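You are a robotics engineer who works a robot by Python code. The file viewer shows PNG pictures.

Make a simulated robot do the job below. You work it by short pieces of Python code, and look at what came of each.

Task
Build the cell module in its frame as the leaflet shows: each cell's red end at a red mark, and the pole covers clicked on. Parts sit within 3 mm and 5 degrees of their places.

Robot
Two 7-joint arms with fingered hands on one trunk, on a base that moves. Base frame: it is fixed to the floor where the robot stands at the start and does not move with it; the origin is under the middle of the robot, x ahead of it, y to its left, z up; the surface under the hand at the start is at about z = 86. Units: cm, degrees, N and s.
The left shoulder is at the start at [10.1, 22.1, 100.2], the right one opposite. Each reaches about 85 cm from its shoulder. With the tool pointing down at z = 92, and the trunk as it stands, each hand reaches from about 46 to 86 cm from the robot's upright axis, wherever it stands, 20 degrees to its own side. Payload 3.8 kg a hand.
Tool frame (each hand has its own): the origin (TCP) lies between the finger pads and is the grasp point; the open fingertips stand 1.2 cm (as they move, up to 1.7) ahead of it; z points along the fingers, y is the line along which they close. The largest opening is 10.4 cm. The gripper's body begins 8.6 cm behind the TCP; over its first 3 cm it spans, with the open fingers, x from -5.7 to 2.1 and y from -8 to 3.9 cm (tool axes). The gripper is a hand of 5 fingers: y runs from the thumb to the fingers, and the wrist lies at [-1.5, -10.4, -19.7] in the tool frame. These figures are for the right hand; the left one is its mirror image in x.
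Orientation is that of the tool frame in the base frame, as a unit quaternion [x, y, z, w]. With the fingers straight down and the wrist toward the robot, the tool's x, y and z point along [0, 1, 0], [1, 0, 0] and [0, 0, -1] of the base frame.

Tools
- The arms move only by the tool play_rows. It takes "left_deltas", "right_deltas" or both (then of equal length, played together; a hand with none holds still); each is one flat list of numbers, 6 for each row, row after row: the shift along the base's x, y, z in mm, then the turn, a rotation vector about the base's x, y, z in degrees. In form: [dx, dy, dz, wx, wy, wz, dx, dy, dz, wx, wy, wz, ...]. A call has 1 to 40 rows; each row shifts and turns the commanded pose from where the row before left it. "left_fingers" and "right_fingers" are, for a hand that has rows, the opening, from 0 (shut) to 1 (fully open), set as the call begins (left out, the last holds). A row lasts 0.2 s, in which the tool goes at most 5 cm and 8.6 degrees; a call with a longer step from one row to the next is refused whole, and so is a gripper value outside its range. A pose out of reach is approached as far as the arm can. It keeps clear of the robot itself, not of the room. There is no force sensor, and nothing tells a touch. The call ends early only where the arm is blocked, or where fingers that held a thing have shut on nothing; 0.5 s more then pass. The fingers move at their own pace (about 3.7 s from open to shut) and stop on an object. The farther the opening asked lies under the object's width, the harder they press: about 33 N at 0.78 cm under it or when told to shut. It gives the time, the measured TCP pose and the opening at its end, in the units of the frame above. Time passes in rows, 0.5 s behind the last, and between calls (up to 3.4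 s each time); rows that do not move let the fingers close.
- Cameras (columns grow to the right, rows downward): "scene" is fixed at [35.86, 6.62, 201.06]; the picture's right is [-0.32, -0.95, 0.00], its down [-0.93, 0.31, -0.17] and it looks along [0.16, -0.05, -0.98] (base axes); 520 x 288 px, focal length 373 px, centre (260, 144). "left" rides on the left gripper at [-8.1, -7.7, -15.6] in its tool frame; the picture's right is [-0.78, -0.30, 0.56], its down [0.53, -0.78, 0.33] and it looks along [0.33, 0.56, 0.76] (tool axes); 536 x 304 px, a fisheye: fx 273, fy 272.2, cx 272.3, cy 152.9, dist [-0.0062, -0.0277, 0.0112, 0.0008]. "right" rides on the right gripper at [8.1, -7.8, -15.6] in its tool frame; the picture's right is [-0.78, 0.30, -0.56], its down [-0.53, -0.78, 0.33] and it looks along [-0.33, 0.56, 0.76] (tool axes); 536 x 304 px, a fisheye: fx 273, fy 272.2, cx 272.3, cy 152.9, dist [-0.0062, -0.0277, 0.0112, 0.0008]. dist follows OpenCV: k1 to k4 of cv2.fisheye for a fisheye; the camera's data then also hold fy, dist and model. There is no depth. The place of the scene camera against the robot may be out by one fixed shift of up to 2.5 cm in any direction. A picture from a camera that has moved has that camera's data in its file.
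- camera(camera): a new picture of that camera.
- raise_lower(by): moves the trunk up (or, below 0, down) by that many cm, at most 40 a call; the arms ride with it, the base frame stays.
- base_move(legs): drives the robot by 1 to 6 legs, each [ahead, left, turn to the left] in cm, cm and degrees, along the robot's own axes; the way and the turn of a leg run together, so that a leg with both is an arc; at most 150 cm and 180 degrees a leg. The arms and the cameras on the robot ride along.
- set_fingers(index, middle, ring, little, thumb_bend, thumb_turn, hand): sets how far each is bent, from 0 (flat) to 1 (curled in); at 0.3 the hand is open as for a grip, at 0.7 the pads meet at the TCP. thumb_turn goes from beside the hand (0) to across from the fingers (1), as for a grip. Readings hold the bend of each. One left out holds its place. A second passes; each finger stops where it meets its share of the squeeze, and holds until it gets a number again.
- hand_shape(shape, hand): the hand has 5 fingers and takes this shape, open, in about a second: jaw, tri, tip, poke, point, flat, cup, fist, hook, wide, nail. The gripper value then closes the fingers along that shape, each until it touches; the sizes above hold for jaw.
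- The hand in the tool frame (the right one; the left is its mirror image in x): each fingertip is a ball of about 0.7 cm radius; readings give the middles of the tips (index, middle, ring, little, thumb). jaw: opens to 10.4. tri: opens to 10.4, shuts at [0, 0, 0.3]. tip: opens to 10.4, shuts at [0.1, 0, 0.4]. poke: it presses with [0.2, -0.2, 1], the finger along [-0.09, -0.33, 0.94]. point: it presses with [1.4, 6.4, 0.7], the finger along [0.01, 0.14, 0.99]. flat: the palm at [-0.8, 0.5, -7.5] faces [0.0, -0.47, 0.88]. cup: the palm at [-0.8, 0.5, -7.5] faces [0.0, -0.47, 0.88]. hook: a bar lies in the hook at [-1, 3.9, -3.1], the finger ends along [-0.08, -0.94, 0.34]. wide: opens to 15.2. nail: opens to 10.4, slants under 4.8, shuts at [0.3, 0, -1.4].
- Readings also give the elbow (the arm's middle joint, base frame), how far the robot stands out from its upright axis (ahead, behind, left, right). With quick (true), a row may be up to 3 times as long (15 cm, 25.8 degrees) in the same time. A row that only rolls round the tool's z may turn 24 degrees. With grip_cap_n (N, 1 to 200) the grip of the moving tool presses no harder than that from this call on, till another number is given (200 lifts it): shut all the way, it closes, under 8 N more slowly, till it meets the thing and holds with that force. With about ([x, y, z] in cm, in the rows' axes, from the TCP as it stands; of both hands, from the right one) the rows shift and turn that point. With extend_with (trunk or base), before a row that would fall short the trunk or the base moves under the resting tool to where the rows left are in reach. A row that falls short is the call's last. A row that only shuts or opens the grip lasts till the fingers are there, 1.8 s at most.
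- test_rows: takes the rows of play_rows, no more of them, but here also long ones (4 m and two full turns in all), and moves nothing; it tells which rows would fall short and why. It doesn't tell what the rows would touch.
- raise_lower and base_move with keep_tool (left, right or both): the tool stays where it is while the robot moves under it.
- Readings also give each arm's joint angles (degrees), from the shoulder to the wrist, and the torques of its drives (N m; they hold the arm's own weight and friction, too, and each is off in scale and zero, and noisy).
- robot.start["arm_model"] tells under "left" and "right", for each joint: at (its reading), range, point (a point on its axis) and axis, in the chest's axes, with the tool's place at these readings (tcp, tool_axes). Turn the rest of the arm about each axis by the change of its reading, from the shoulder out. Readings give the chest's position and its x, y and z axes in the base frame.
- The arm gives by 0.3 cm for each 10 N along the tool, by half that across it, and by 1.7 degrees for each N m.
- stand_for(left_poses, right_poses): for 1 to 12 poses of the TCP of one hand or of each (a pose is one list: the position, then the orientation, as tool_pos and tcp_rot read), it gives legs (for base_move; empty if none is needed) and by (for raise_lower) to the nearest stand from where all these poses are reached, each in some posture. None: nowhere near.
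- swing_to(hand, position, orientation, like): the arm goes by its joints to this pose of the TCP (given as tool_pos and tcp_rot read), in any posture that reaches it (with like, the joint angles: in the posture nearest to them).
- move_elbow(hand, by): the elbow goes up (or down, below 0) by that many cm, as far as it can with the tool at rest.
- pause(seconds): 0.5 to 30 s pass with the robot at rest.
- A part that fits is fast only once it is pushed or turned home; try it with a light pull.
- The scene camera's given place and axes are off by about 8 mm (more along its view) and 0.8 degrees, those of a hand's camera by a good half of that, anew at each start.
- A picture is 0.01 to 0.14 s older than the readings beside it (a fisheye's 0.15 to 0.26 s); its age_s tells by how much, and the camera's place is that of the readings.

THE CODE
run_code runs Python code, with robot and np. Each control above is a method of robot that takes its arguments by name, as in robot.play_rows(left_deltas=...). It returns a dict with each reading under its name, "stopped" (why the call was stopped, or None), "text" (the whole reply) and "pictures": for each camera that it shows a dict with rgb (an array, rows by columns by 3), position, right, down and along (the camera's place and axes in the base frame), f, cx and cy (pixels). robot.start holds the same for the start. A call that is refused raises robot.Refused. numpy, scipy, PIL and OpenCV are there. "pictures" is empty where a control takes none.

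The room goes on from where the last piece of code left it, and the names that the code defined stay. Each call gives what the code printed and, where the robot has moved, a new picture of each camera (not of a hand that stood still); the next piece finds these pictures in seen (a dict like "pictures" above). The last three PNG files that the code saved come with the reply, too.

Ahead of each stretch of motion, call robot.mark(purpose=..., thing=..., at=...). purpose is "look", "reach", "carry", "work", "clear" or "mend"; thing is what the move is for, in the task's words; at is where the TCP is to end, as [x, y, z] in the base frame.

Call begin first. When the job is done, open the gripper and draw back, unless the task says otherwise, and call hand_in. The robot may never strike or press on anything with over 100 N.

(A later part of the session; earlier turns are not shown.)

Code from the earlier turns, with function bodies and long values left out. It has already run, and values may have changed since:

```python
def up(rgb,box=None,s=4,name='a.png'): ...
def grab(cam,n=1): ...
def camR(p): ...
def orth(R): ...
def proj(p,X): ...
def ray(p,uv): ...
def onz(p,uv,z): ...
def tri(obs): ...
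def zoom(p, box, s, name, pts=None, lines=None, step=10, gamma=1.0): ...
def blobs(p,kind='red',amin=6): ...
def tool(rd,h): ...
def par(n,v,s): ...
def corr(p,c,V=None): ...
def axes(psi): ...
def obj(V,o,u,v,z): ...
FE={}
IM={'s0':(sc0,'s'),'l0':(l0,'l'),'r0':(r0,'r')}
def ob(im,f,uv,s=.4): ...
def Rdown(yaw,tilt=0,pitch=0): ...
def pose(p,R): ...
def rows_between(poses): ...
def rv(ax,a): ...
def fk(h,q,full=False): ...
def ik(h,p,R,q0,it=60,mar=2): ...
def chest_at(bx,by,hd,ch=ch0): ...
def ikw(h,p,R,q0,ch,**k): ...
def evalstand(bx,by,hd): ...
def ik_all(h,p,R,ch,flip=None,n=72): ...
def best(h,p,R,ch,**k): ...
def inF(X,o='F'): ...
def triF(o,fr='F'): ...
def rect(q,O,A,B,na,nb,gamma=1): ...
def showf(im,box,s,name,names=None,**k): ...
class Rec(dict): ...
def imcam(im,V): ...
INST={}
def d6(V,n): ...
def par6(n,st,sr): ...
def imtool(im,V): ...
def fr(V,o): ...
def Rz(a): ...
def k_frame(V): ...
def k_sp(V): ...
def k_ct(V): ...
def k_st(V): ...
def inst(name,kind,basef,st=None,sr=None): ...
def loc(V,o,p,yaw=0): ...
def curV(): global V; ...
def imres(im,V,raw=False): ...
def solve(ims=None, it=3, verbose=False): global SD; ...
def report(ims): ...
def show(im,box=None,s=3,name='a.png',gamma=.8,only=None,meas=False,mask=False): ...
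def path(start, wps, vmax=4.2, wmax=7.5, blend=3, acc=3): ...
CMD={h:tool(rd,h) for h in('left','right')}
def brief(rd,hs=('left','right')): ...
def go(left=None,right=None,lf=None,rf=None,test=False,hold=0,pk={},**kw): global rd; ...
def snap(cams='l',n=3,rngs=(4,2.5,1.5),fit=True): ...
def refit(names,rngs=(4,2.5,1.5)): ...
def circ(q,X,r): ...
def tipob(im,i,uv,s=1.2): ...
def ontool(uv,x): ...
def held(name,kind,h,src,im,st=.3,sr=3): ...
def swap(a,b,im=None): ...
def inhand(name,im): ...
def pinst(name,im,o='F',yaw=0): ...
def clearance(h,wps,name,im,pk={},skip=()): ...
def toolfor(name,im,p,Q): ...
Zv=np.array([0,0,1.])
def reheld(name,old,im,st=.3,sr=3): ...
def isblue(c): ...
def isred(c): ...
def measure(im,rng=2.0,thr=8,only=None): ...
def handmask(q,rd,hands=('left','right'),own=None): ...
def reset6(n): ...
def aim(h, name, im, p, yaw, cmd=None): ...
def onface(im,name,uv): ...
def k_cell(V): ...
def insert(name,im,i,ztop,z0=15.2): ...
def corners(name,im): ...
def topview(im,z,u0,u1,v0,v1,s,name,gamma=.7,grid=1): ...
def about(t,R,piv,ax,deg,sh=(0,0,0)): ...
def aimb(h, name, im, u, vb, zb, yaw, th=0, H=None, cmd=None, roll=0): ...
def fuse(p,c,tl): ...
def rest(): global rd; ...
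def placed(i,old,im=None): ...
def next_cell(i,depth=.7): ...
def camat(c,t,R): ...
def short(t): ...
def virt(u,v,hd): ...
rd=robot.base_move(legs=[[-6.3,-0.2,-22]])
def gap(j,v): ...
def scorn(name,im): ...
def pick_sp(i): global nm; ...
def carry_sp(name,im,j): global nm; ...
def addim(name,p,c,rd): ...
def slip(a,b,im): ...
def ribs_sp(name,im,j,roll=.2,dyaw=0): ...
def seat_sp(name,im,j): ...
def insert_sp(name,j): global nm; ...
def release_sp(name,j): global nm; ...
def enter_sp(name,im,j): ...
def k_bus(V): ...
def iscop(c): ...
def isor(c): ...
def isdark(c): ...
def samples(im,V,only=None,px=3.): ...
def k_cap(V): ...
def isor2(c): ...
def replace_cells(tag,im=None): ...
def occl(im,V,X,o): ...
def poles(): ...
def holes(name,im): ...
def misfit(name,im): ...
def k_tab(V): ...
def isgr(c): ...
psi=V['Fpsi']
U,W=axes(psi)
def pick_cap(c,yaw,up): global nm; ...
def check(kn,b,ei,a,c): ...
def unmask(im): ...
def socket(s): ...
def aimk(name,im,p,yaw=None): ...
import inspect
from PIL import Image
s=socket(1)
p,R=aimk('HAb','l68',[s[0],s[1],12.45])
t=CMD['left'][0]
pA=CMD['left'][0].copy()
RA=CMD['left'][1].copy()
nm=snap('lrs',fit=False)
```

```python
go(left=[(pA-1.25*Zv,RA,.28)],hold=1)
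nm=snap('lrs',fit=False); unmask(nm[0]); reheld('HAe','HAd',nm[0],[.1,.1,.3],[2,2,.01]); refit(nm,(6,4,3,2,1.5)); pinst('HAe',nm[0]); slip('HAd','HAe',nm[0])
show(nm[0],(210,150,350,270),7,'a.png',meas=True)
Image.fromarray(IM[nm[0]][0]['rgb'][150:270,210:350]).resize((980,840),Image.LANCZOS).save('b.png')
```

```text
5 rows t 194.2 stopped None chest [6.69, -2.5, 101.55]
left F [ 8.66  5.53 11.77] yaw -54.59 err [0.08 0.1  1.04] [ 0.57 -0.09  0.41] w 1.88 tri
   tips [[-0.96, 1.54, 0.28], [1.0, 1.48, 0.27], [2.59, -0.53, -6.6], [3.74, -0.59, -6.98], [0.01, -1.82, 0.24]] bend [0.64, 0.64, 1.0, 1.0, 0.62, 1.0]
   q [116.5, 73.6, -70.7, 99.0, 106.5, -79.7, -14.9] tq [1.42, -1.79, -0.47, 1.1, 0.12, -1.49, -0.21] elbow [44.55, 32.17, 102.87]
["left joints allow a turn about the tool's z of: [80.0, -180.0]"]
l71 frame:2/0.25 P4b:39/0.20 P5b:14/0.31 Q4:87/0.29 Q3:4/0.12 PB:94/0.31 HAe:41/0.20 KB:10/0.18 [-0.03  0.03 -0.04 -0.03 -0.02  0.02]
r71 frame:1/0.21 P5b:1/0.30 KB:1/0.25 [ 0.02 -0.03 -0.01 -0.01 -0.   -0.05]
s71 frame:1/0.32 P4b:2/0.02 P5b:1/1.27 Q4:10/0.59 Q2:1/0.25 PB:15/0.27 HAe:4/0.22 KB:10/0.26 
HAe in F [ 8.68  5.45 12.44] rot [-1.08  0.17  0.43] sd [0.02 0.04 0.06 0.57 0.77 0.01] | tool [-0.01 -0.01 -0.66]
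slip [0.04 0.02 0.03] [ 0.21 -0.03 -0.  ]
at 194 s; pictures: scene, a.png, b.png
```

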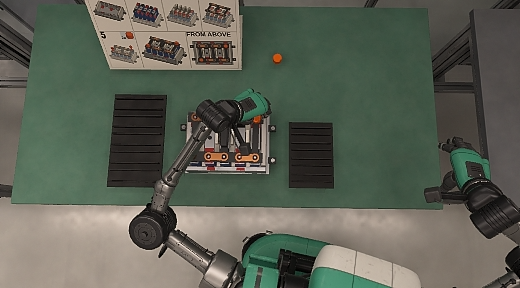

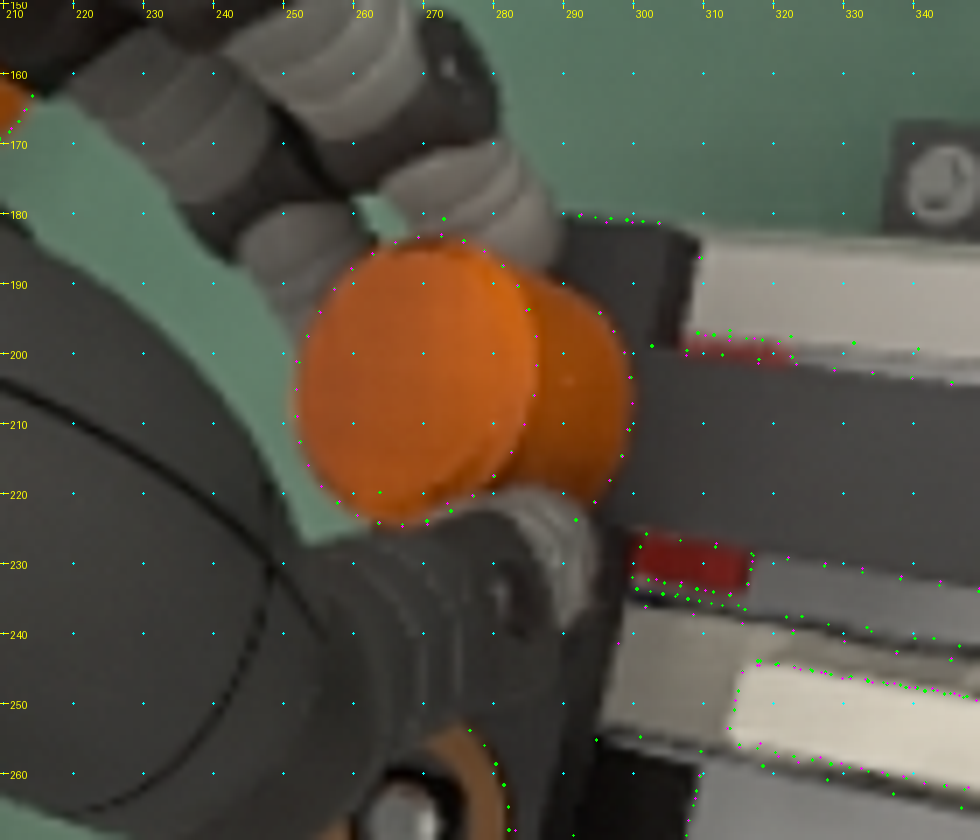

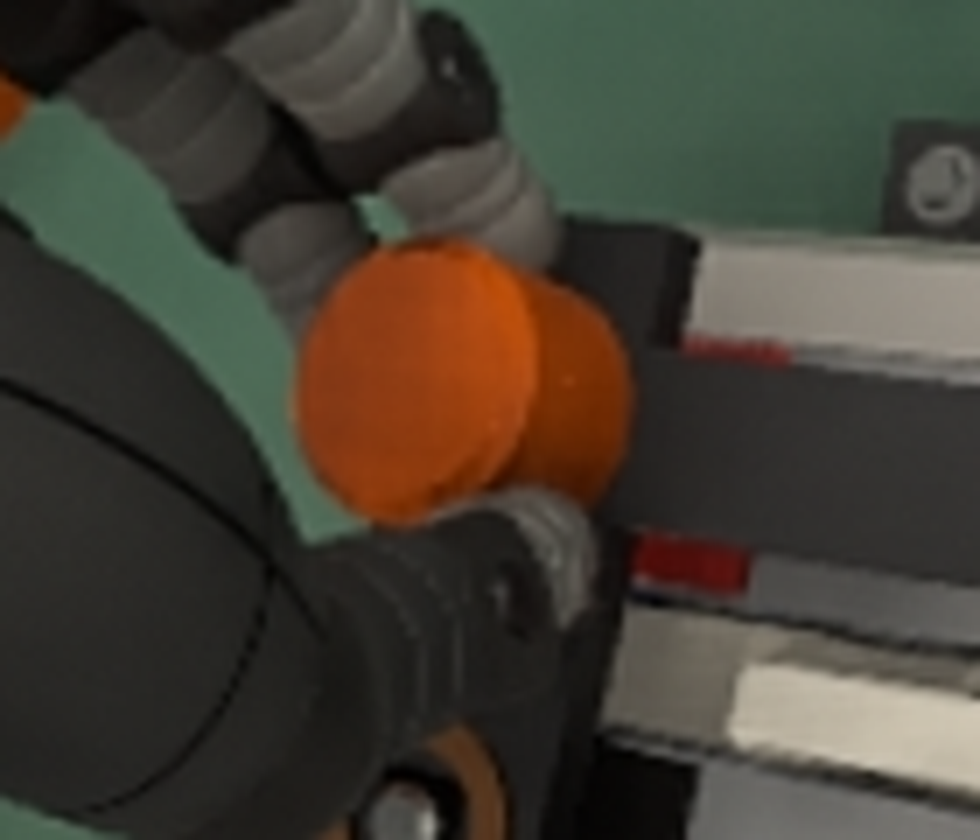

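```python
go(left=[(pA-.2*Zv,RA,.5),(pA+.17*Zv,RA,.2)],hold=2,pk=dict(blend=.05))
nm=snap('lrs',fit=False); unmask(nm[0]); reheld('HAf','HAe',nm[0],[.1,.1,.3],[2,2,.01])
pb,Qb=INST['PB'][1](V,'l71'); pb=pb.copy(); Qb=Qb.copy()
inst('PBb',INST['PB'][0],lambda V,im,pb=pb,Qb=Qb:(pb,Qb),[.05,.05,.2],[1.5,1.5,.2]); swap('PB','PBb',nm[0])
refit(nm,(6,4,3,2,1.5)); pinst('HAf',nm[0]); slip('HAe','HAf',nm[0]); pinst('PB','l71'); pinst('PBb',nm[0])
p,Q=INST['PBb'][1](V,nm[0]); print('socket now',inF(p+Q@np.array([-V['bx0'],2*V['bp0'],V['bsz']])).round(2),socket(1).round(2))
show(nm[0],(210,150,500,304),4,'a.png',meas=True)
a=IM['l71'][0]['rgb'][150:304,210:500]; b=IM[nm[0]][0]['rgb'][150:304,210:500]
Image.fromarray(np.vstack([a,b])).resize((1160,1232),Image.LANCZOS).save('b.png')
```

```text
6 rows t 195.6 stopped None chest [6.95, -2.44, 101.33]
left F [ 8.64  5.44 12.09] yaw -54.93 err [ 0.06  0.01 -0.07] [ 0.11 -0.2   0.07] w 1.84 tri
   tips [[-1.03, 1.53, 0.27], [1.0, 1.48, 0.27], [2.59, -0.53, -6.6], [3.74, -0.59, -6.98], [-0.06, -1.8, 0.23]] bend [0.64, 0.65, 1.0, 1.0, 0.62, 1.0]
   q [116.7, 73.2, -70.2, 98.5, 106.8, -80.8, -14.9] tq [11.23, -1.22, 8.38, -0.81, 0.16, 0.68, -0.06] elbow [44.76, 32.2, 102.85]
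["left joints allow a turn about the tool's z of: [70.0, -170.0]"]
l72 frame:2/0.22 P4b:45/0.21 P5b:9/0.38 Q4:86/0.30 Q3:4/0.13 PBb:101/0.20 HAf:31/0.22 KB:11/0.23 [ 0.04 -0.04 -0.11 -0.06 -0.05  0.03]
r72 frame:1/0.05 KB:2/0.08 [-0.    0.   -0.01  0.    0.    0.01]
s72 frame:2/0.80 P4b:2/0.01 Q4:10/0.45 Q2:2/1.43 PBb:21/0.49 HAf:2/0.35 KB:10/0.27 
HAf in F [ 8.66  5.44 12.56] rot [-0.7   0.35  0.19] sd [0.02 0.06 0.08 0.83 0.99 0.01] | tool [-0.05  0.01 -0.55]
slip [-0.03  0.02  0.11] [0.81 0.25 0.  ]
PB in F [0.   0.02 9.89] rot [  0.02   0.14 -90.72] sd [0.01 0.01 0.02 0.1  0.11 0.04] | tool [  0.57 -10.25   1.83]
PBb in F [-0.01 -0.02  9.87] rot [  1.69   0.01 -90.85] sd [0.02 0.01 0.06 0.46 0.36 0.09] | tool [  0.48 -10.23   2.1 ]
socket now [ 8.64  5.41 11.64] [ 8.67  5.49 11.39]
at 196 s; pictures: scene, left, a.png, b.png
```

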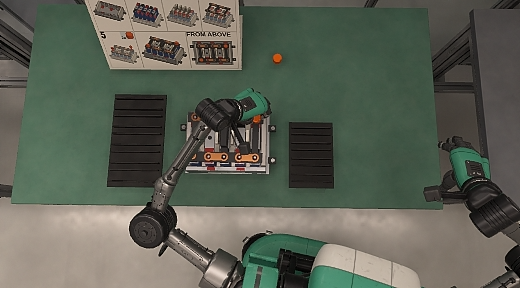

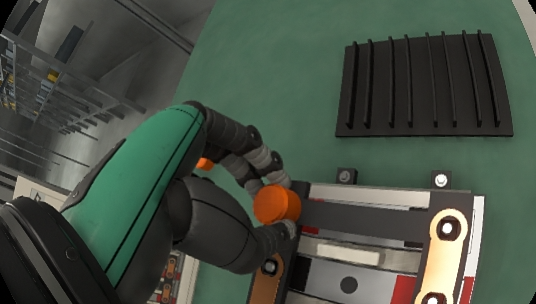

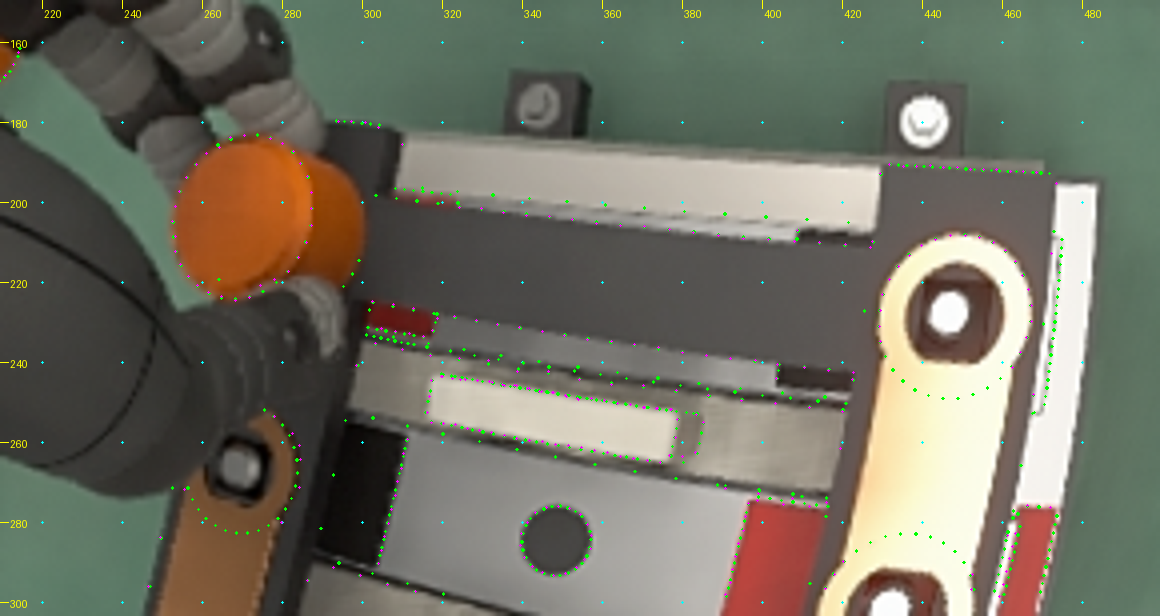

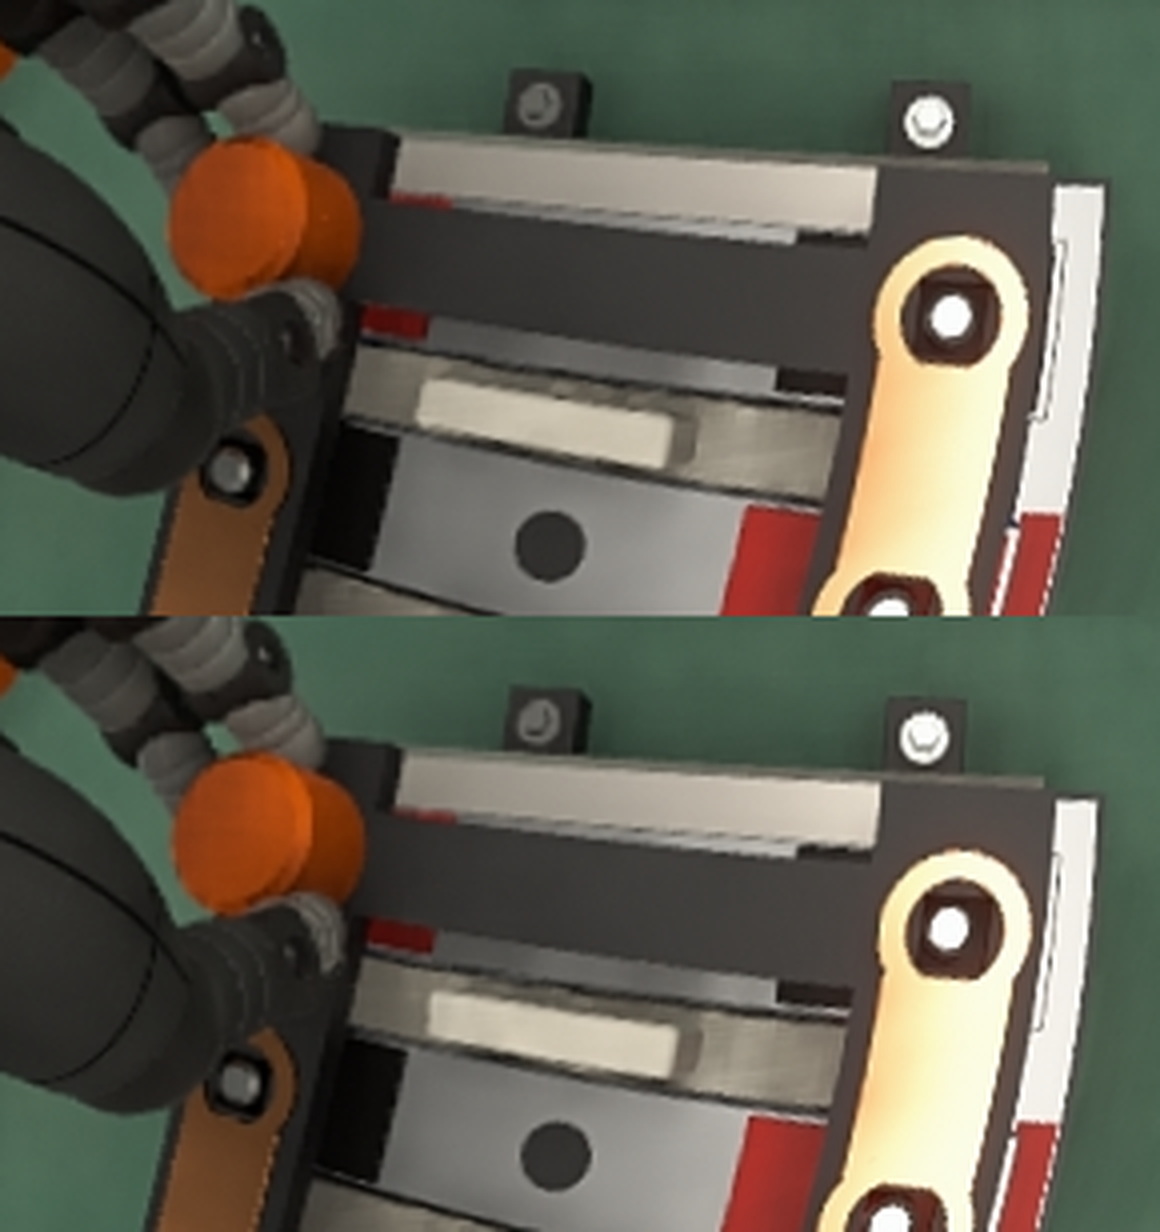

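```python
go(left=[(pA-.15*Zv+.03*W,RA,.2)])
robot.mark(purpose="clear",thing="pole cover",at=[float(x) for x in CMD['left'][0]])
go(left=[],lf=.3)
nm=snap('lrs',fit=False); unmask(nm[0])
inst('PBc',INST['PB'][0],lambda V,im,pb=pb,Qb=Qb:(pb,Qb),[.08,.08,.05],[.4,.4,.4]); swap('PBb','PBc',nm[0])
pk_,Qk_=INST['HAe'][1](V,'l71'); pk_=pk_.copy(); Qk_=fr(V,'F')[1].copy()
inst('CA',k_cap,lambda V,im,p=pk_,Q=Qk_:(p,Q),[.1,.1,.15],[1,1,.01]); swap('HAf','CA',nm[0])
refit(nm,(4,3,2,1.5)); pinst('CA',nm[0]); pinst('PBc',nm[0],yaw=-90)
Image.fromarray(IM[nm[0]][0]['rgb'][130:304,190:500]).resize((1240,696),Image.LANCZOS).save('b.png')
```

```text
4 rows t 196.7 stopped None chest [6.94, -2.44, 101.33]
left F [ 8.64  5.42 11.82] yaw -54.93 err [ 0.06 -0.04 -0.02] [ 0.05 -0.1   0.07] w 1.84 tri
   tips [[-1.03, 1.53, 0.27], [1.0, 1.48, 0.27], [2.59, -0.53, -6.6], [3.74, -0.59, -6.98], [-0.06, -1.8, 0.23]] bend [0.64, 0.65, 1.0, 1.0, 0.62, 1.0]
   q [116.4, 73.4, -70.3, 98.7, 106.7, -80.4, -14.9] tq [10.31, -1.05, 7.58, -0.77, 0.01, 0.75, -0.09] elbow [44.76, 32.2, 102.85]
["left joints allow a turn about the tool's z of: [70.0, -170.0]"]
1 rows t 198.2 stopped None chest [6.93, -2.44, 101.33]
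left F [ 8.62  5.44 11.8 ] yaw -54.82 err [ 0.04 -0.02 -0.04] [-0.05  0.1   0.19] w 3.41 tri
   tips [[-0.87, 2.28, 0.4], [0.89, 2.37, 0.34], [2.55, -0.71, -5.78], [3.67, -0.8, -6.31], [0.01, -2.42, 0.17]] bend [0.58, 0.58, 0.97, 0.97, 0.56, 1.0]
   q [116.4, 73.2, -70.3, 98.6, 106.6, -80.6, -14.9] tq [10.82, -1.32, 7.48, -0.57, 0.16, 0.57, -0.07] elbow [44.75, 32.16, 103.0]
["left joints allow a turn about the tool's z of: [70.0, -170.0]"]
l73 frame:2/0.07 P4b:43/0.13 P5b:7/0.26 Q4:87/0.25 Q3:3/0.39 PBc:100/0.26 CA:45/0.19 KB:14/0.21 [ 0.09  0.03 -0.07 -0.03 -0.04 -0.  ]
r73 frame:1/0.08 [-0.01  0.   -0.02 -0.    0.01  0.01]
s73 frame:2/0.79 P4b:1/0.02 P5b:2/1.82 Q4:10/0.49 Q2:1/0.26 PBc:11/0.49 CA:4/0.19 KB:10/0.26 
CA in F [ 8.66  5.43 12.43] rot [-0.51 -0.25  0.  ] sd [0.02 0.04 0.06 0.5  0.56 0.01] | tool [-0.1  -0.03 -0.64]
PBc in F [-0.02  0.    9.86] rot [ 0.15 -0.1  -0.8 ] sd [0.02 0.01 0.04 0.29 0.27 0.09] | tool [  0.46 -10.25   1.94]
at 198 s; pictures: scene, left, b.png
```

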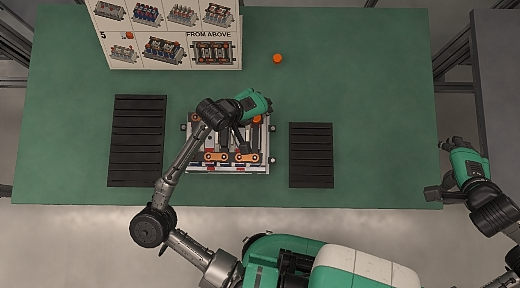

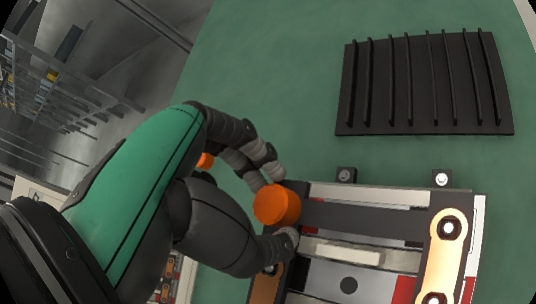

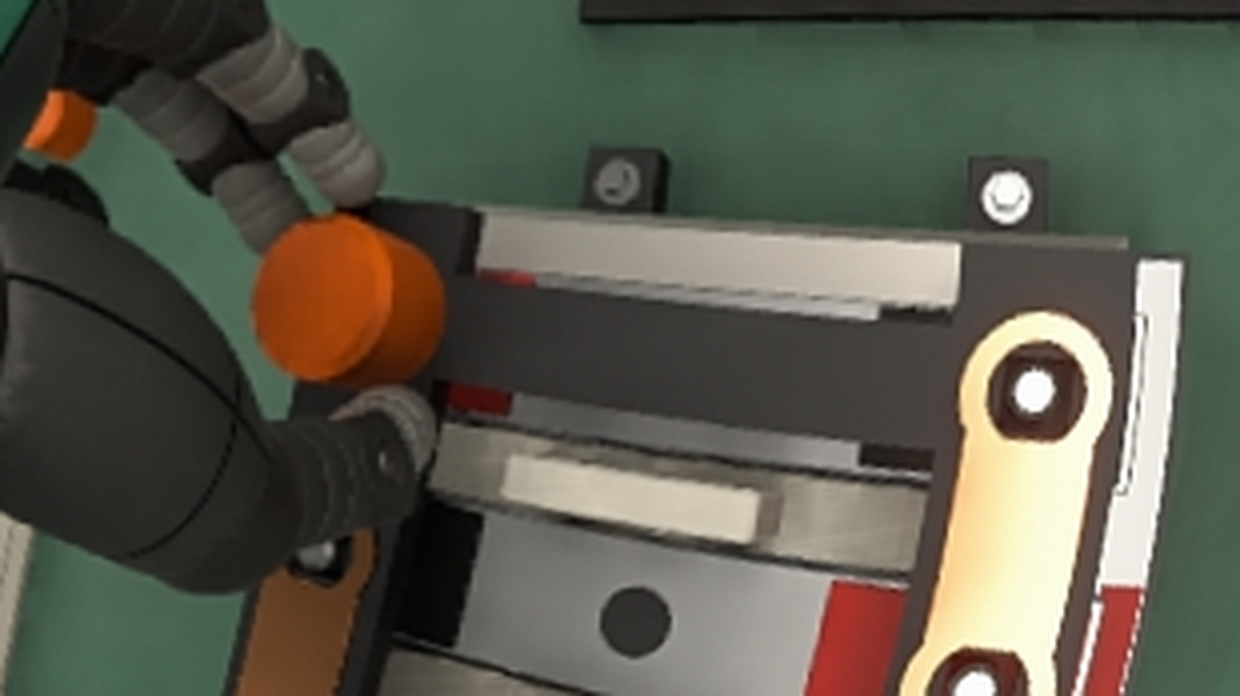

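```python
print('table z',obj(V,'F',0,0,0),'elbow F',inF(np.array(rd['left_elbow'])))
t,R=CMD['left']; Rg=Rdown(psi-15); g=FE['capB'](V)-.42*Zv
print('capB',inF(FE['capB'](V)),'capA was',inF(FE['capA'](V)),'wrist',inF(g+Rg@np.array([1.5,-10.4,-19.7])),'wrist now',inF(t+R@np.array([1.5,-10.4,-19.7])))
am=robot.start['arm_model']['left']; 
C=np.array(rd['chest position']); A=np.array(rd['chest axes']); print(A)
print(am)
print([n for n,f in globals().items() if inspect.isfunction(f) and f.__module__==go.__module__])
```

```text
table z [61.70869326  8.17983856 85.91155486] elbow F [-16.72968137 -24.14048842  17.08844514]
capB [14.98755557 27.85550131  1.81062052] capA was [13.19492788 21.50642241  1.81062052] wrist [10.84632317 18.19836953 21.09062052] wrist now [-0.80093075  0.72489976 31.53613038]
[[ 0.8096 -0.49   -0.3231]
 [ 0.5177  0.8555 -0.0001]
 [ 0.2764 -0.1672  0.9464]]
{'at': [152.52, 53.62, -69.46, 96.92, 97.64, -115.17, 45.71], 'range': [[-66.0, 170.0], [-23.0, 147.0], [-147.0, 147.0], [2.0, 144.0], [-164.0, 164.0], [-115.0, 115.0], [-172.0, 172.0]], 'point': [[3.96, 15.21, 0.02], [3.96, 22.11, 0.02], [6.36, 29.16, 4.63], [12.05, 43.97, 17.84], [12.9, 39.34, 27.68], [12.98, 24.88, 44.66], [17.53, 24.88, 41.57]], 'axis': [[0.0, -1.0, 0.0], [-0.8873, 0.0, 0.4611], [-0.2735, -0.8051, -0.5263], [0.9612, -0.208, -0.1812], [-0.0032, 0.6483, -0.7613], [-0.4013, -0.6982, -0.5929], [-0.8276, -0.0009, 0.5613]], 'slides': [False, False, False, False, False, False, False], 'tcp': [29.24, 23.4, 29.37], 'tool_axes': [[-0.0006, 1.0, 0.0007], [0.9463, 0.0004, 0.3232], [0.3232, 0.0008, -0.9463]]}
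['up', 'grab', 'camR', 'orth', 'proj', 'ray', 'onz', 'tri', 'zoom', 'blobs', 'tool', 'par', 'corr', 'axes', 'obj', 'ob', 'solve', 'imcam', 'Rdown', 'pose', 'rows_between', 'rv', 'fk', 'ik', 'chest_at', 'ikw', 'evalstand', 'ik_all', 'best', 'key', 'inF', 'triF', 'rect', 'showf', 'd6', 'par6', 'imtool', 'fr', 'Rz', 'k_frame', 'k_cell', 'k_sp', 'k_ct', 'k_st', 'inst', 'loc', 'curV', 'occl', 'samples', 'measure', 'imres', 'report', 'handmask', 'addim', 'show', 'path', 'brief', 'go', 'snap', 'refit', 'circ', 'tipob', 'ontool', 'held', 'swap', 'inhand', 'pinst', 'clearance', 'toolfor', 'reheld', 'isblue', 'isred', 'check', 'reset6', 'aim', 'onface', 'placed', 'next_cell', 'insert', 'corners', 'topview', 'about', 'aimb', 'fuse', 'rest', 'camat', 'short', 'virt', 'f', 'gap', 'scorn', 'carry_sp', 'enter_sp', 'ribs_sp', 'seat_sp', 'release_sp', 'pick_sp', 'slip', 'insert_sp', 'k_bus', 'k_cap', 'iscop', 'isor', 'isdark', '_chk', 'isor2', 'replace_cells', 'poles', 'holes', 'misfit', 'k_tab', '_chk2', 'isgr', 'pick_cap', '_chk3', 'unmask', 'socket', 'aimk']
at 198 s; pictures: none, as the robot has not moved
```

```python
ch=(C,orth(A.T))
obst=np.array([[-10.8,7,10.7],[-8.6,5.5,11.2],[0,3,13.4],[0,-3,13.4],[8.7,5.5,12.5],[-8.7,-5.5,11.4],[0,7,10.7],[-4,7,10.7],[-6.4,2,11.5]])
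def fclear(q):
    P_,Rt,pts,axs=fk('left',q,True); pw=np.array([inF(ch[0]+ch[1]@x) for x in pts]); a,b=pw[4],pw[5]
    d=[np.linalg.norm(o-(a+np.clip((o-a)@(b-a)/((b-a)@(b-a)),-.5,1)*(b-a))) for o in obst]
    return pw[3].round(1),pw[4].round(1),pw[5].round(1),np.round(d,1)
q=np.array(rd['left_joint angles']); print(fclear(q))
for yaw in (-15,-25,-35):
  for c in 'BA':
    qq=q.copy(); Rg=Rdown(psi+yaw); g=FE['cap'+c](V)-.42*Zv
    for s_ in np.linspace(0,1,15)[1:]:
        qq,e=ikw('left',t*(1-s_)+g*s_,Rdown(psi-55*(1-s_)+yaw*s_),qq,ch,it=12)
    print(c,yaw,qq.round(0),round(e,2),fclear(qq))
```

```text
(array([-16.8, -23.9,  16.6]), array([-13.3, -14.9,  21.6]), array([-0.8,  0.8, 31.4]), array([21.4, 19.8, 17.2, 15.4, 21.7, 13.8, 21.2, 20.8, 17.5]))
B -15 [112.  35. -82.  51.  78. -63.  14.] 0.0 (array([ -1.3, -12. ,  16.1]), array([ 0.8, -1.4, 17.6]), array([10.8, 18.2, 21.1]), array([15.9, 13.3,  5.4,  3.8,  7.6,  8.2,  9.1, 11.1,  9.9]))
A -15 [111.  51. -82.  77.  75. -66.  25.] 0.0 (array([ -8.5, -15.5,  15.5]), array([-4.5, -5.5, 17.3]), array([ 9. , 11.8, 21.1]), array([14.7, 12.3,  5.7,  5. ,  8.4,  6.3,  9.6, 11. ,  8.9]))
B -25 [112.  34. -81.  46.  85. -63.  -2.] 0.0 (array([ -0.9, -11.9,  15.9]), array([ 0.5, -1.2, 17.4]), array([ 9.2, 19. , 21.1]), array([15.4, 12.8,  5. ,  3.6,  8. ,  8.2,  8.6, 10.6,  9.6]))
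A -25 [111.  51. -81.  74.  82. -64.  11.] 0.0 (array([ -8.6, -15.5,  15.3]), array([-5.1, -5.3, 17.1]), array([ 7.4, 12.7, 21.1]), array([13.9, 11.5,  5.4,  5.3,  9.1,  5.9,  9.1, 10.3,  8.3]))
B -35 [111.  31. -78.  39.  92. -64. -18.] 0.0 (array([  0.4, -11.5,  15.9]), array([ 0.9, -0.7, 17.3]), array([ 7.8, 20.2, 21.1]), array([15.3, 12.7,  4.8,  3.4,  8.2,  8.8,  8.4, 10.3,  9.7]))
A -35 [110.  50. -79.  70.  89. -64.  -4.] 0.0 (array([ -8.2, -15.3,  15. ]), array([-5.4, -4.9, 16.9]), array([ 6. , 13.8, 21.1]), array([13.1, 10.7,  5.2,  5.6,  9.9,  5.5,  8.7,  9.5,  7.7]))
at 198 s; pictures: none, as the robot has not moved
```

```python
t,R=CMD['left']; Rg=Rdown(psi-20); g=FE['capB'](V)-.42*Zv+.08*Rg[:,1]-.08*U; h=obj(V,'F',0,0,16)[2]
robot.mark(purpose="reach",thing="pole cover",at=[float(x) for x in g])
mid=obj(V,'F',*(inF(t)[:2]*.35+inF(g)[:2]*.65),15)
w_=[(t+1.5*Zv,R,1.5),(np.r_[t[:2],h],R,2.),(mid,Rg,3.5),(g+8*Zv,Rg,3)]
go(left=w_+[(g,Rg,2)],test=True,pk=dict(blend=1.8))
go(left=w_,pk=dict(blend=1.8),lf=.42,grip_cap_n=25,hold=1)
def armnow():
    global ch
    ch=(np.array(rd['chest position']),orth(np.array(rd['chest axes']).T)); print('elbow F',inF(np.array(rd['left_elbow'])).round(1),fclear(np.array(rd['left_joint angles'])))
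armnow()
nm=snap('lrs',fit=False); unmask(nm[0]); refit(nm,(6,4,3,2,1.5)); print((inF(imtool(nm[0],V)[0])-inF(FE['capB'](V))).round(2))
Image.fromarray(IM[nm[-1]][0]['rgb']).resize((1560,864),Image.LANCZOS).save('b.png')
```

```text
TEST 17 rows: every row is in reach
14 rows t 201.3 stopped None chest [6.92, -2.43, 101.38]
left F [14.92 27.96  9.21] yaw -19.68 err [-0.01  0.03 -0.18] [ 0.08 -0.24  0.32] w 4.41 tri
   tips [[-0.9, 2.88, 0.38], [0.91, 2.89, 0.4], [2.56, -0.7, -5.64], [3.52, -0.81, -6.22], [-0.06, -2.99, 0.36]] bend [0.53, 0.53, 0.95, 0.96, 0.53, 1.0]
   q [118.7, 29.4, -77.9, 39.6, 81.6, -70.4, 1.4] tq [18.47, -0.09, 4.96, 1.19, -0.17, 0.68, -0.03] elbow [50.01, 10.83, 105.62]
["left joints allow a turn about the tool's z of: [10.0, -60.0]"]
elbow F [  1.5 -11.9  19.7] (array([  1.3, -11.8,  19.4]), array([ 2.2, -1.2, 22.2]), array([ 9.8, 18.6, 28.9]), array([19.2, 16.8, 10. ,  7.8, 12.4, 11.7, 14. , 15.3, 13.7]))
l74 KB:41/0.19 [-0.03 -0.   -0.05  0.    0.    0.  ]
r74 frame:1/0.16 KB:1/0.39 [-0.01 -0.   -0.04 -0.01  0.03 -0.01]
s74 P2b:9/0.38 Q2:3/1.56 Q1:11/0.59 PBc:38/0.36 KB:1/0.92 
[0.01 0.05 7.39]
at 201 s; pictures: scene, left, b.png
```

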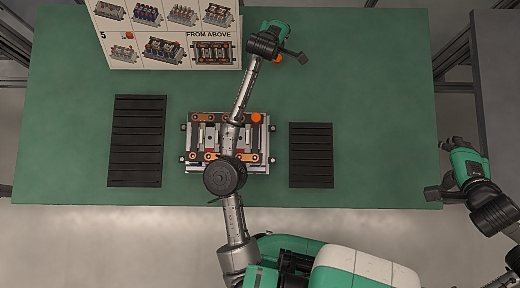

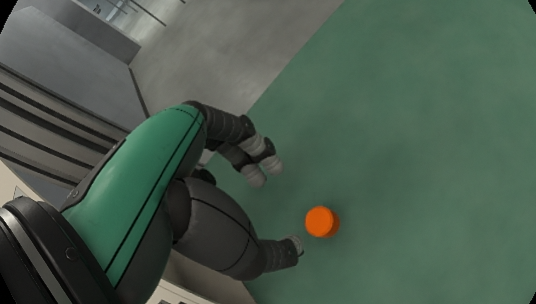

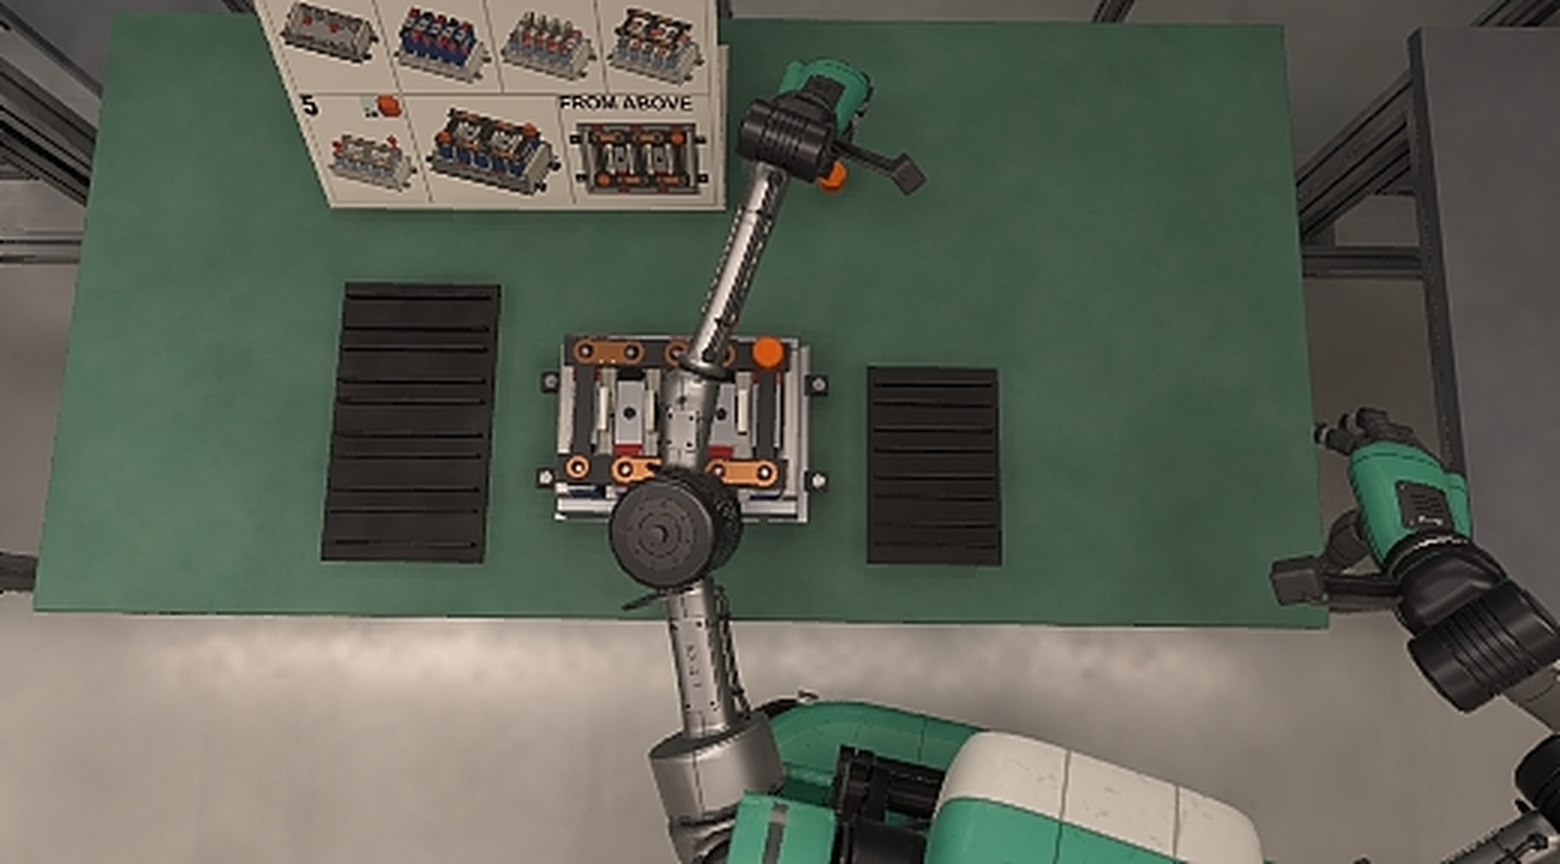

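```python
print(rd['trunk travel left (down, up)'],rd['stands out'])
q=np.array(rd['left_joint angles']); P_,Rt,pts,axs=fk('left',q,True)
print([inF(ch[0]+ch[1]@x).round(1) for x in pts]); RF=fr(V,'F')[1]; print('elbow axis',(RF.T@ch[1]@axs[3]).round(2))
pl=np.array([[u,v,10.9] for u in np.arange(-10.8,11,.6) for v in (-7,-6,-5)]+[[u,v,13.4] for u in(-.8,.8) for v in np.arange(-3,3.1,.5)])
def hous(q,L=5.5,r=4.4):
    P_,Rt,pts,axs=fk('left',q,True); c=inF(ch[0]+ch[1]@pts[3]); a=RF.T@ch[1]@axs[3]; d=pl-c; z=d@a; rr=np.linalg.norm(d-np.outer(z,a),axis=1)
    return np.hypot(np.maximum(abs(z)-L,0),np.maximum(rr-r,0)).min().round(1)
print('now',hous(q))
g=FE['capB'](V)-.42*Zv
qq,e=ikw('left',g,Rg,q,ch,it=12); print(qq.round(0),e,hous(qq),fclear(qq))
for k in range(8):
    P_,Rt,pts,axs=fk('left',qq,True); J=np.vstack([np.cross(axs,P_-pts).T/20,axs.T]); n=np.linalg.svd(J)[2][-1]
    dz=(ch[1]@(np.cross(axs[:3],pts[3]-pts[:3]).T@n[:3]))[2]; n*=np.sign(dz)
    qq,e=ikw('left',g,Rg,qq+12*n,ch,it=12); print(qq.round(0),round(e,2),hous(qq),fclear(qq)[0],fclear(qq)[3].min())
```

```text
[-10.1, 35.5] [84.7, 33.6, 40.1, 47.6]
[array([ 14.5, -41.2,  14.2]), array([  7.8, -39.9,  14.2]), array([  5. , -31.7,  15.5]), array([  1.3, -11.8,  19.4]), array([ 2.2, -1.2, 22.2]), array([ 9.8, 18.6, 28.9]), array([11. , 21.7, 24.5])]
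elbow axis [ 0.23  0.23 -0.95]
now 3.2
[111.  34. -79.  49.  80. -63.   6.] 2.386738520112587e-14 0.0 (array([ -1.1, -12. ,  15.7]), array([ 0.6, -1.3, 17.2]), array([10. , 18.6, 21.1]), array([15.5, 12.9,  5. ,  3.5,  7.7,  8. ,  8.7, 10.7,  9.6]))
[115.  35. -88.  49.  87. -60.   6.] 0.0 1.1 [ -1.3 -12.1  17. ] 4.7
[119.  35. -97.  49.  93. -58.   6.] 0.0 2.3 [ -1.3 -12.3  18.3] 5.9
[ 122.   34. -106.   49.  100.  -55.    6.] 0.0 3.4 [ -1.1 -12.4  19.5] 7.1
[ 126.   33. -114.   49.  107.  -52.    5.] 0.0 4.4 [ -0.8 -12.6  20.7] 8.2
[ 129.   32. -122.   49.  115.  -49.    4.] 0.0 5.4 [ -0.3 -12.7  21.9] 9.3
[ 132.   30. -130.   49.  122.  -47.    2.] 0.0 6.4 [  0.3 -12.9  23. ] 10.3
[ 135.   28. -138.   49.  130.  -45.   -0.] 0.0 7.3 [  1.1 -13.   24. ] 10.8
[ 137.   25. -145.   49.  139.  -43.   -3.] 0.0 8.3 [  1.9 -13.2  24.8] 11.1
at 201 s; pictures: none, as the robot has not moved
```

```python
rd=robot.move_elbow(hand='left',by=4); brief(rd,['left']); armnow(); print(hous(np.array(rd['left_joint angles'])))
print([l for l in rd['text'].split('\n') if not l.startswith(('left_','right_','time','trunk','robot x','stands','chest'))])
if inF(np.array(rd['left_elbow']))[2]>22.5:
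    g=FE['capB'](V)-.42*Zv+.08*Rg[:,1]-.08*U
    go(left=[(g+2.8*Zv,Rg,1.8)],hold=1); armnow(); print(hous(np.array(rd['left_joint angles'])))
    nm=snap('lrs',fit=False); unmask(nm[0]); refit(nm,(6,4,3,2,1.5)); print((inF(imtool(nm[0],V)[0])-inF(FE['capB'](V))).round(2))
    show(nm[0],(200,130,360,280),7,'a.png',meas=True)
```

```text
t 202.5 stopped None chest [6.89, -2.5, 101.45]
left F [15.14 28.08  9.34] yaw -19.68 err [ 0.2   0.14 -0.05] [ 0.16 -0.16  0.32] w 4.41 tri
   tips [[-0.9, 2.88, 0.38], [0.91, 2.89, 0.4], [2.56, -0.7, -5.64], [3.52, -0.81, -6.22], [-0.06, -2.99, 0.36]] bend [0.53, 0.53, 0.95, 0.96, 0.53, 1.0]
   q [130.5, 28.3, -111.4, 39.2, 110.1, -61.0, 0.3] tq [18.19, -0.6, 5.34, -2.35, -0.18, 0.66, -0.07] elbow [48.84, 11.09, 109.44]
elbow F [  1.7 -13.1  23.5] (array([  1.6, -12.7,  23.3]), array([ 2.4, -2.1, 25.8]), array([10. , 18.7, 28.9]), array([22. , 19.8, 13.4, 12.2, 14.8, 16.2, 16.9, 18.3, 17.3]))
6.9
[]
7 rows t 204.3 stopped None chest [6.9, -2.5, 101.47]
left F [15.   27.99  4.04] yaw -19.68 err [ 0.06  0.06 -0.15] [ 0.16 -0.16  0.32] w 4.41 tri
   tips [[-0.9, 2.88, 0.38], [0.91, 2.89, 0.4], [2.56, -0.7, -5.64], [3.52, -0.81, -6.22], [-0.06, -2.99, 0.36]] bend [0.53, 0.53, 0.95, 0.96, 0.53, 1.0]
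   q [128.0, 31.6, -114.4, 46.2, 109.4, -54.4, 3.4] tq [18.97, -0.76, 5.7, -2.64, -0.11, 0.62, -0.06] elbow [49.68, 12.43, 108.14]
["left joints allow a turn about the tool's z of: [20.0, -60.0]"]
elbow F [  0.1 -12.8  22.2] (array([ -0. , -12.6,  21.8]), array([ 1.4, -1.9, 23.2]), array([10. , 18.7, 23.7]), array([19.3, 17.1, 10.4,  9.8, 11.6, 14. , 13.5, 15.2, 14.6]))
5.5
l75 KB:44/0.17 [ 0.04  0.05  0.01  0.   -0.01 -0.  ]
r75 frame:1/0.16 KB:1/0.05 [-0.01  0.   -0.02 -0.    0.01  0.02]
s75 P2b:7/0.38 Q4:1/0.88 Q2:1/0.47 Q1:12/0.60 PBc:37/0.36 CA:2/0.03 
[-0.03  0.17  2.22]
at 204 s; pictures: scene, left, a.png
```

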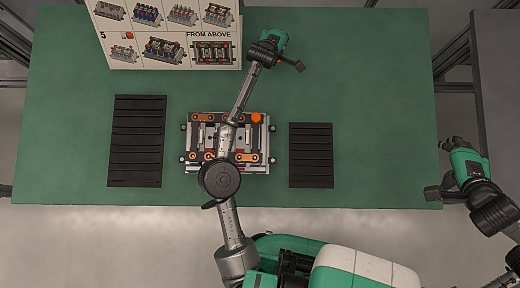

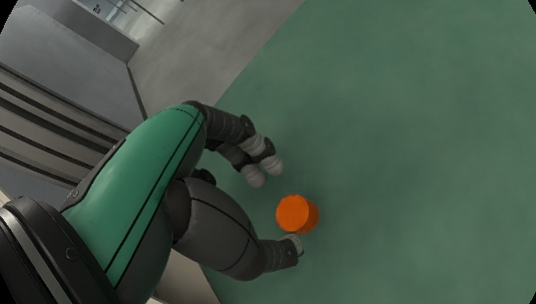

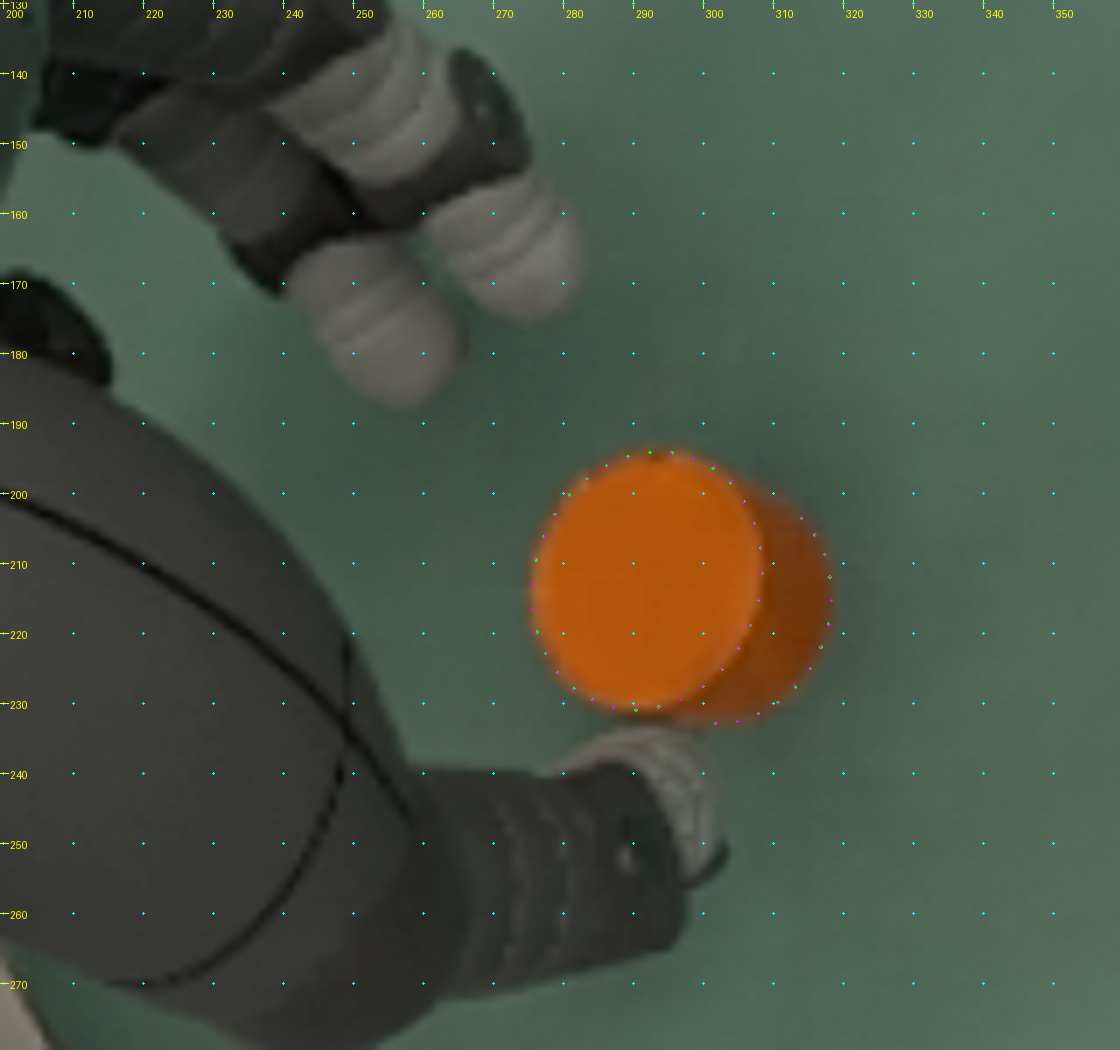

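```python
e=imtool(nm[0],V)[0]-CMD['left'][0]; g=FE['capB'](V)-.44*Zv+.05*Rg[:,1]-e; print(e)
go(left=[(g,Rg,1.)],hold=0)
go(left=[],lf=0,hold=2)
nm=snap('lrs',fit=False); unmask(nm[0]); held('HK2',k_cap,'left','KB',nm[0],[.3,.3,.04],[1,1,.01]); refit(nm,(6,4,3,2,1.5)); pinst('HK2',nm[0]); armnow()
show(nm[0],(200,130,360,280),7,'a.png',meas=True)
```

```text
[ 0.07965056 -0.06110827 -0.16401696]
6 rows t 205.7 stopped None chest [6.9, -2.49, 101.47]
left F [15.07 27.96  1.48] yaw -19.68 err [ 0.1   0.15 -0.06] [ 0.16 -0.16  0.32] w 4.41 tri
   tips [[-0.9, 2.88, 0.38], [0.91, 2.89, 0.4], [2.56, -0.7, -5.64], [3.52, -0.81, -6.22], [-0.06, -2.99, 0.36]] bend [0.53, 0.53, 0.95, 0.96, 0.53, 1.0]
   q [126.1, 33.0, -114.6, 49.0, 107.6, -51.6, 5.1] tq [18.52, -1.53, 6.4, -3.01, -0.05, 0.67, -0.11] elbow [50.01, 13.05, 107.01]
["left joints allow a turn about the tool's z of: [20.0, -70.0]"]
3 rows t 208.0 stopped None chest [6.9, -2.49, 101.47]
left F [15.02 27.72  1.45] yaw -19.68 err [ 0.05 -0.09 -0.09] [ 0.16 -0.16  0.32] w 1.96 tri
   tips [[-0.84, 1.72, 0.41], [0.96, 1.64, 0.27], [2.53, -0.68, -6.45], [3.65, -0.7, -6.86], [-0.02, -1.72, 0.3]] bend [0.63, 0.63, 1.0, 1.0, 0.62, 1.0]
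   q [126.2, 33.2, -114.7, 49.4, 107.5, -51.5, 5.4] tq [18.7, -0.76, 5.87, -2.94, -0.12, 0.68, -0.11] elbow [49.95, 13.18, 106.99]
["left joints allow a turn about the tool's z of: [20.0, -70.0]"]
l76 HK2:38/0.44 [ 0.  0.  0. -0. -0.  0.]
r76 frame:1/0.12 [-0.01  0.   -0.02 -0.    0.01  0.01]
s76 P2b:5/0.48 Q4:4/1.44 Q1:13/0.61 PBc:37/0.33 CA:2/0.02 
HK2 in F [14.99 27.98  1.85] rot [-1.12 -0.74 -0.  ] sd [0.02 0.03 0.04 0.63 0.62 0.01] | tool [ 0.09  0.18 -0.32]
elbow F [ -0.7 -12.8  21.1] (array([ -0.8, -12.6,  20.9]), array([ 0.9, -1.9, 21.7]), array([10. , 18.5, 21.1]), array([18. , 15.6,  8.6,  8.3,  9.8, 12.8, 11.6, 13.5, 13.1]))
at 208 s; pictures: scene, left, a.png
```

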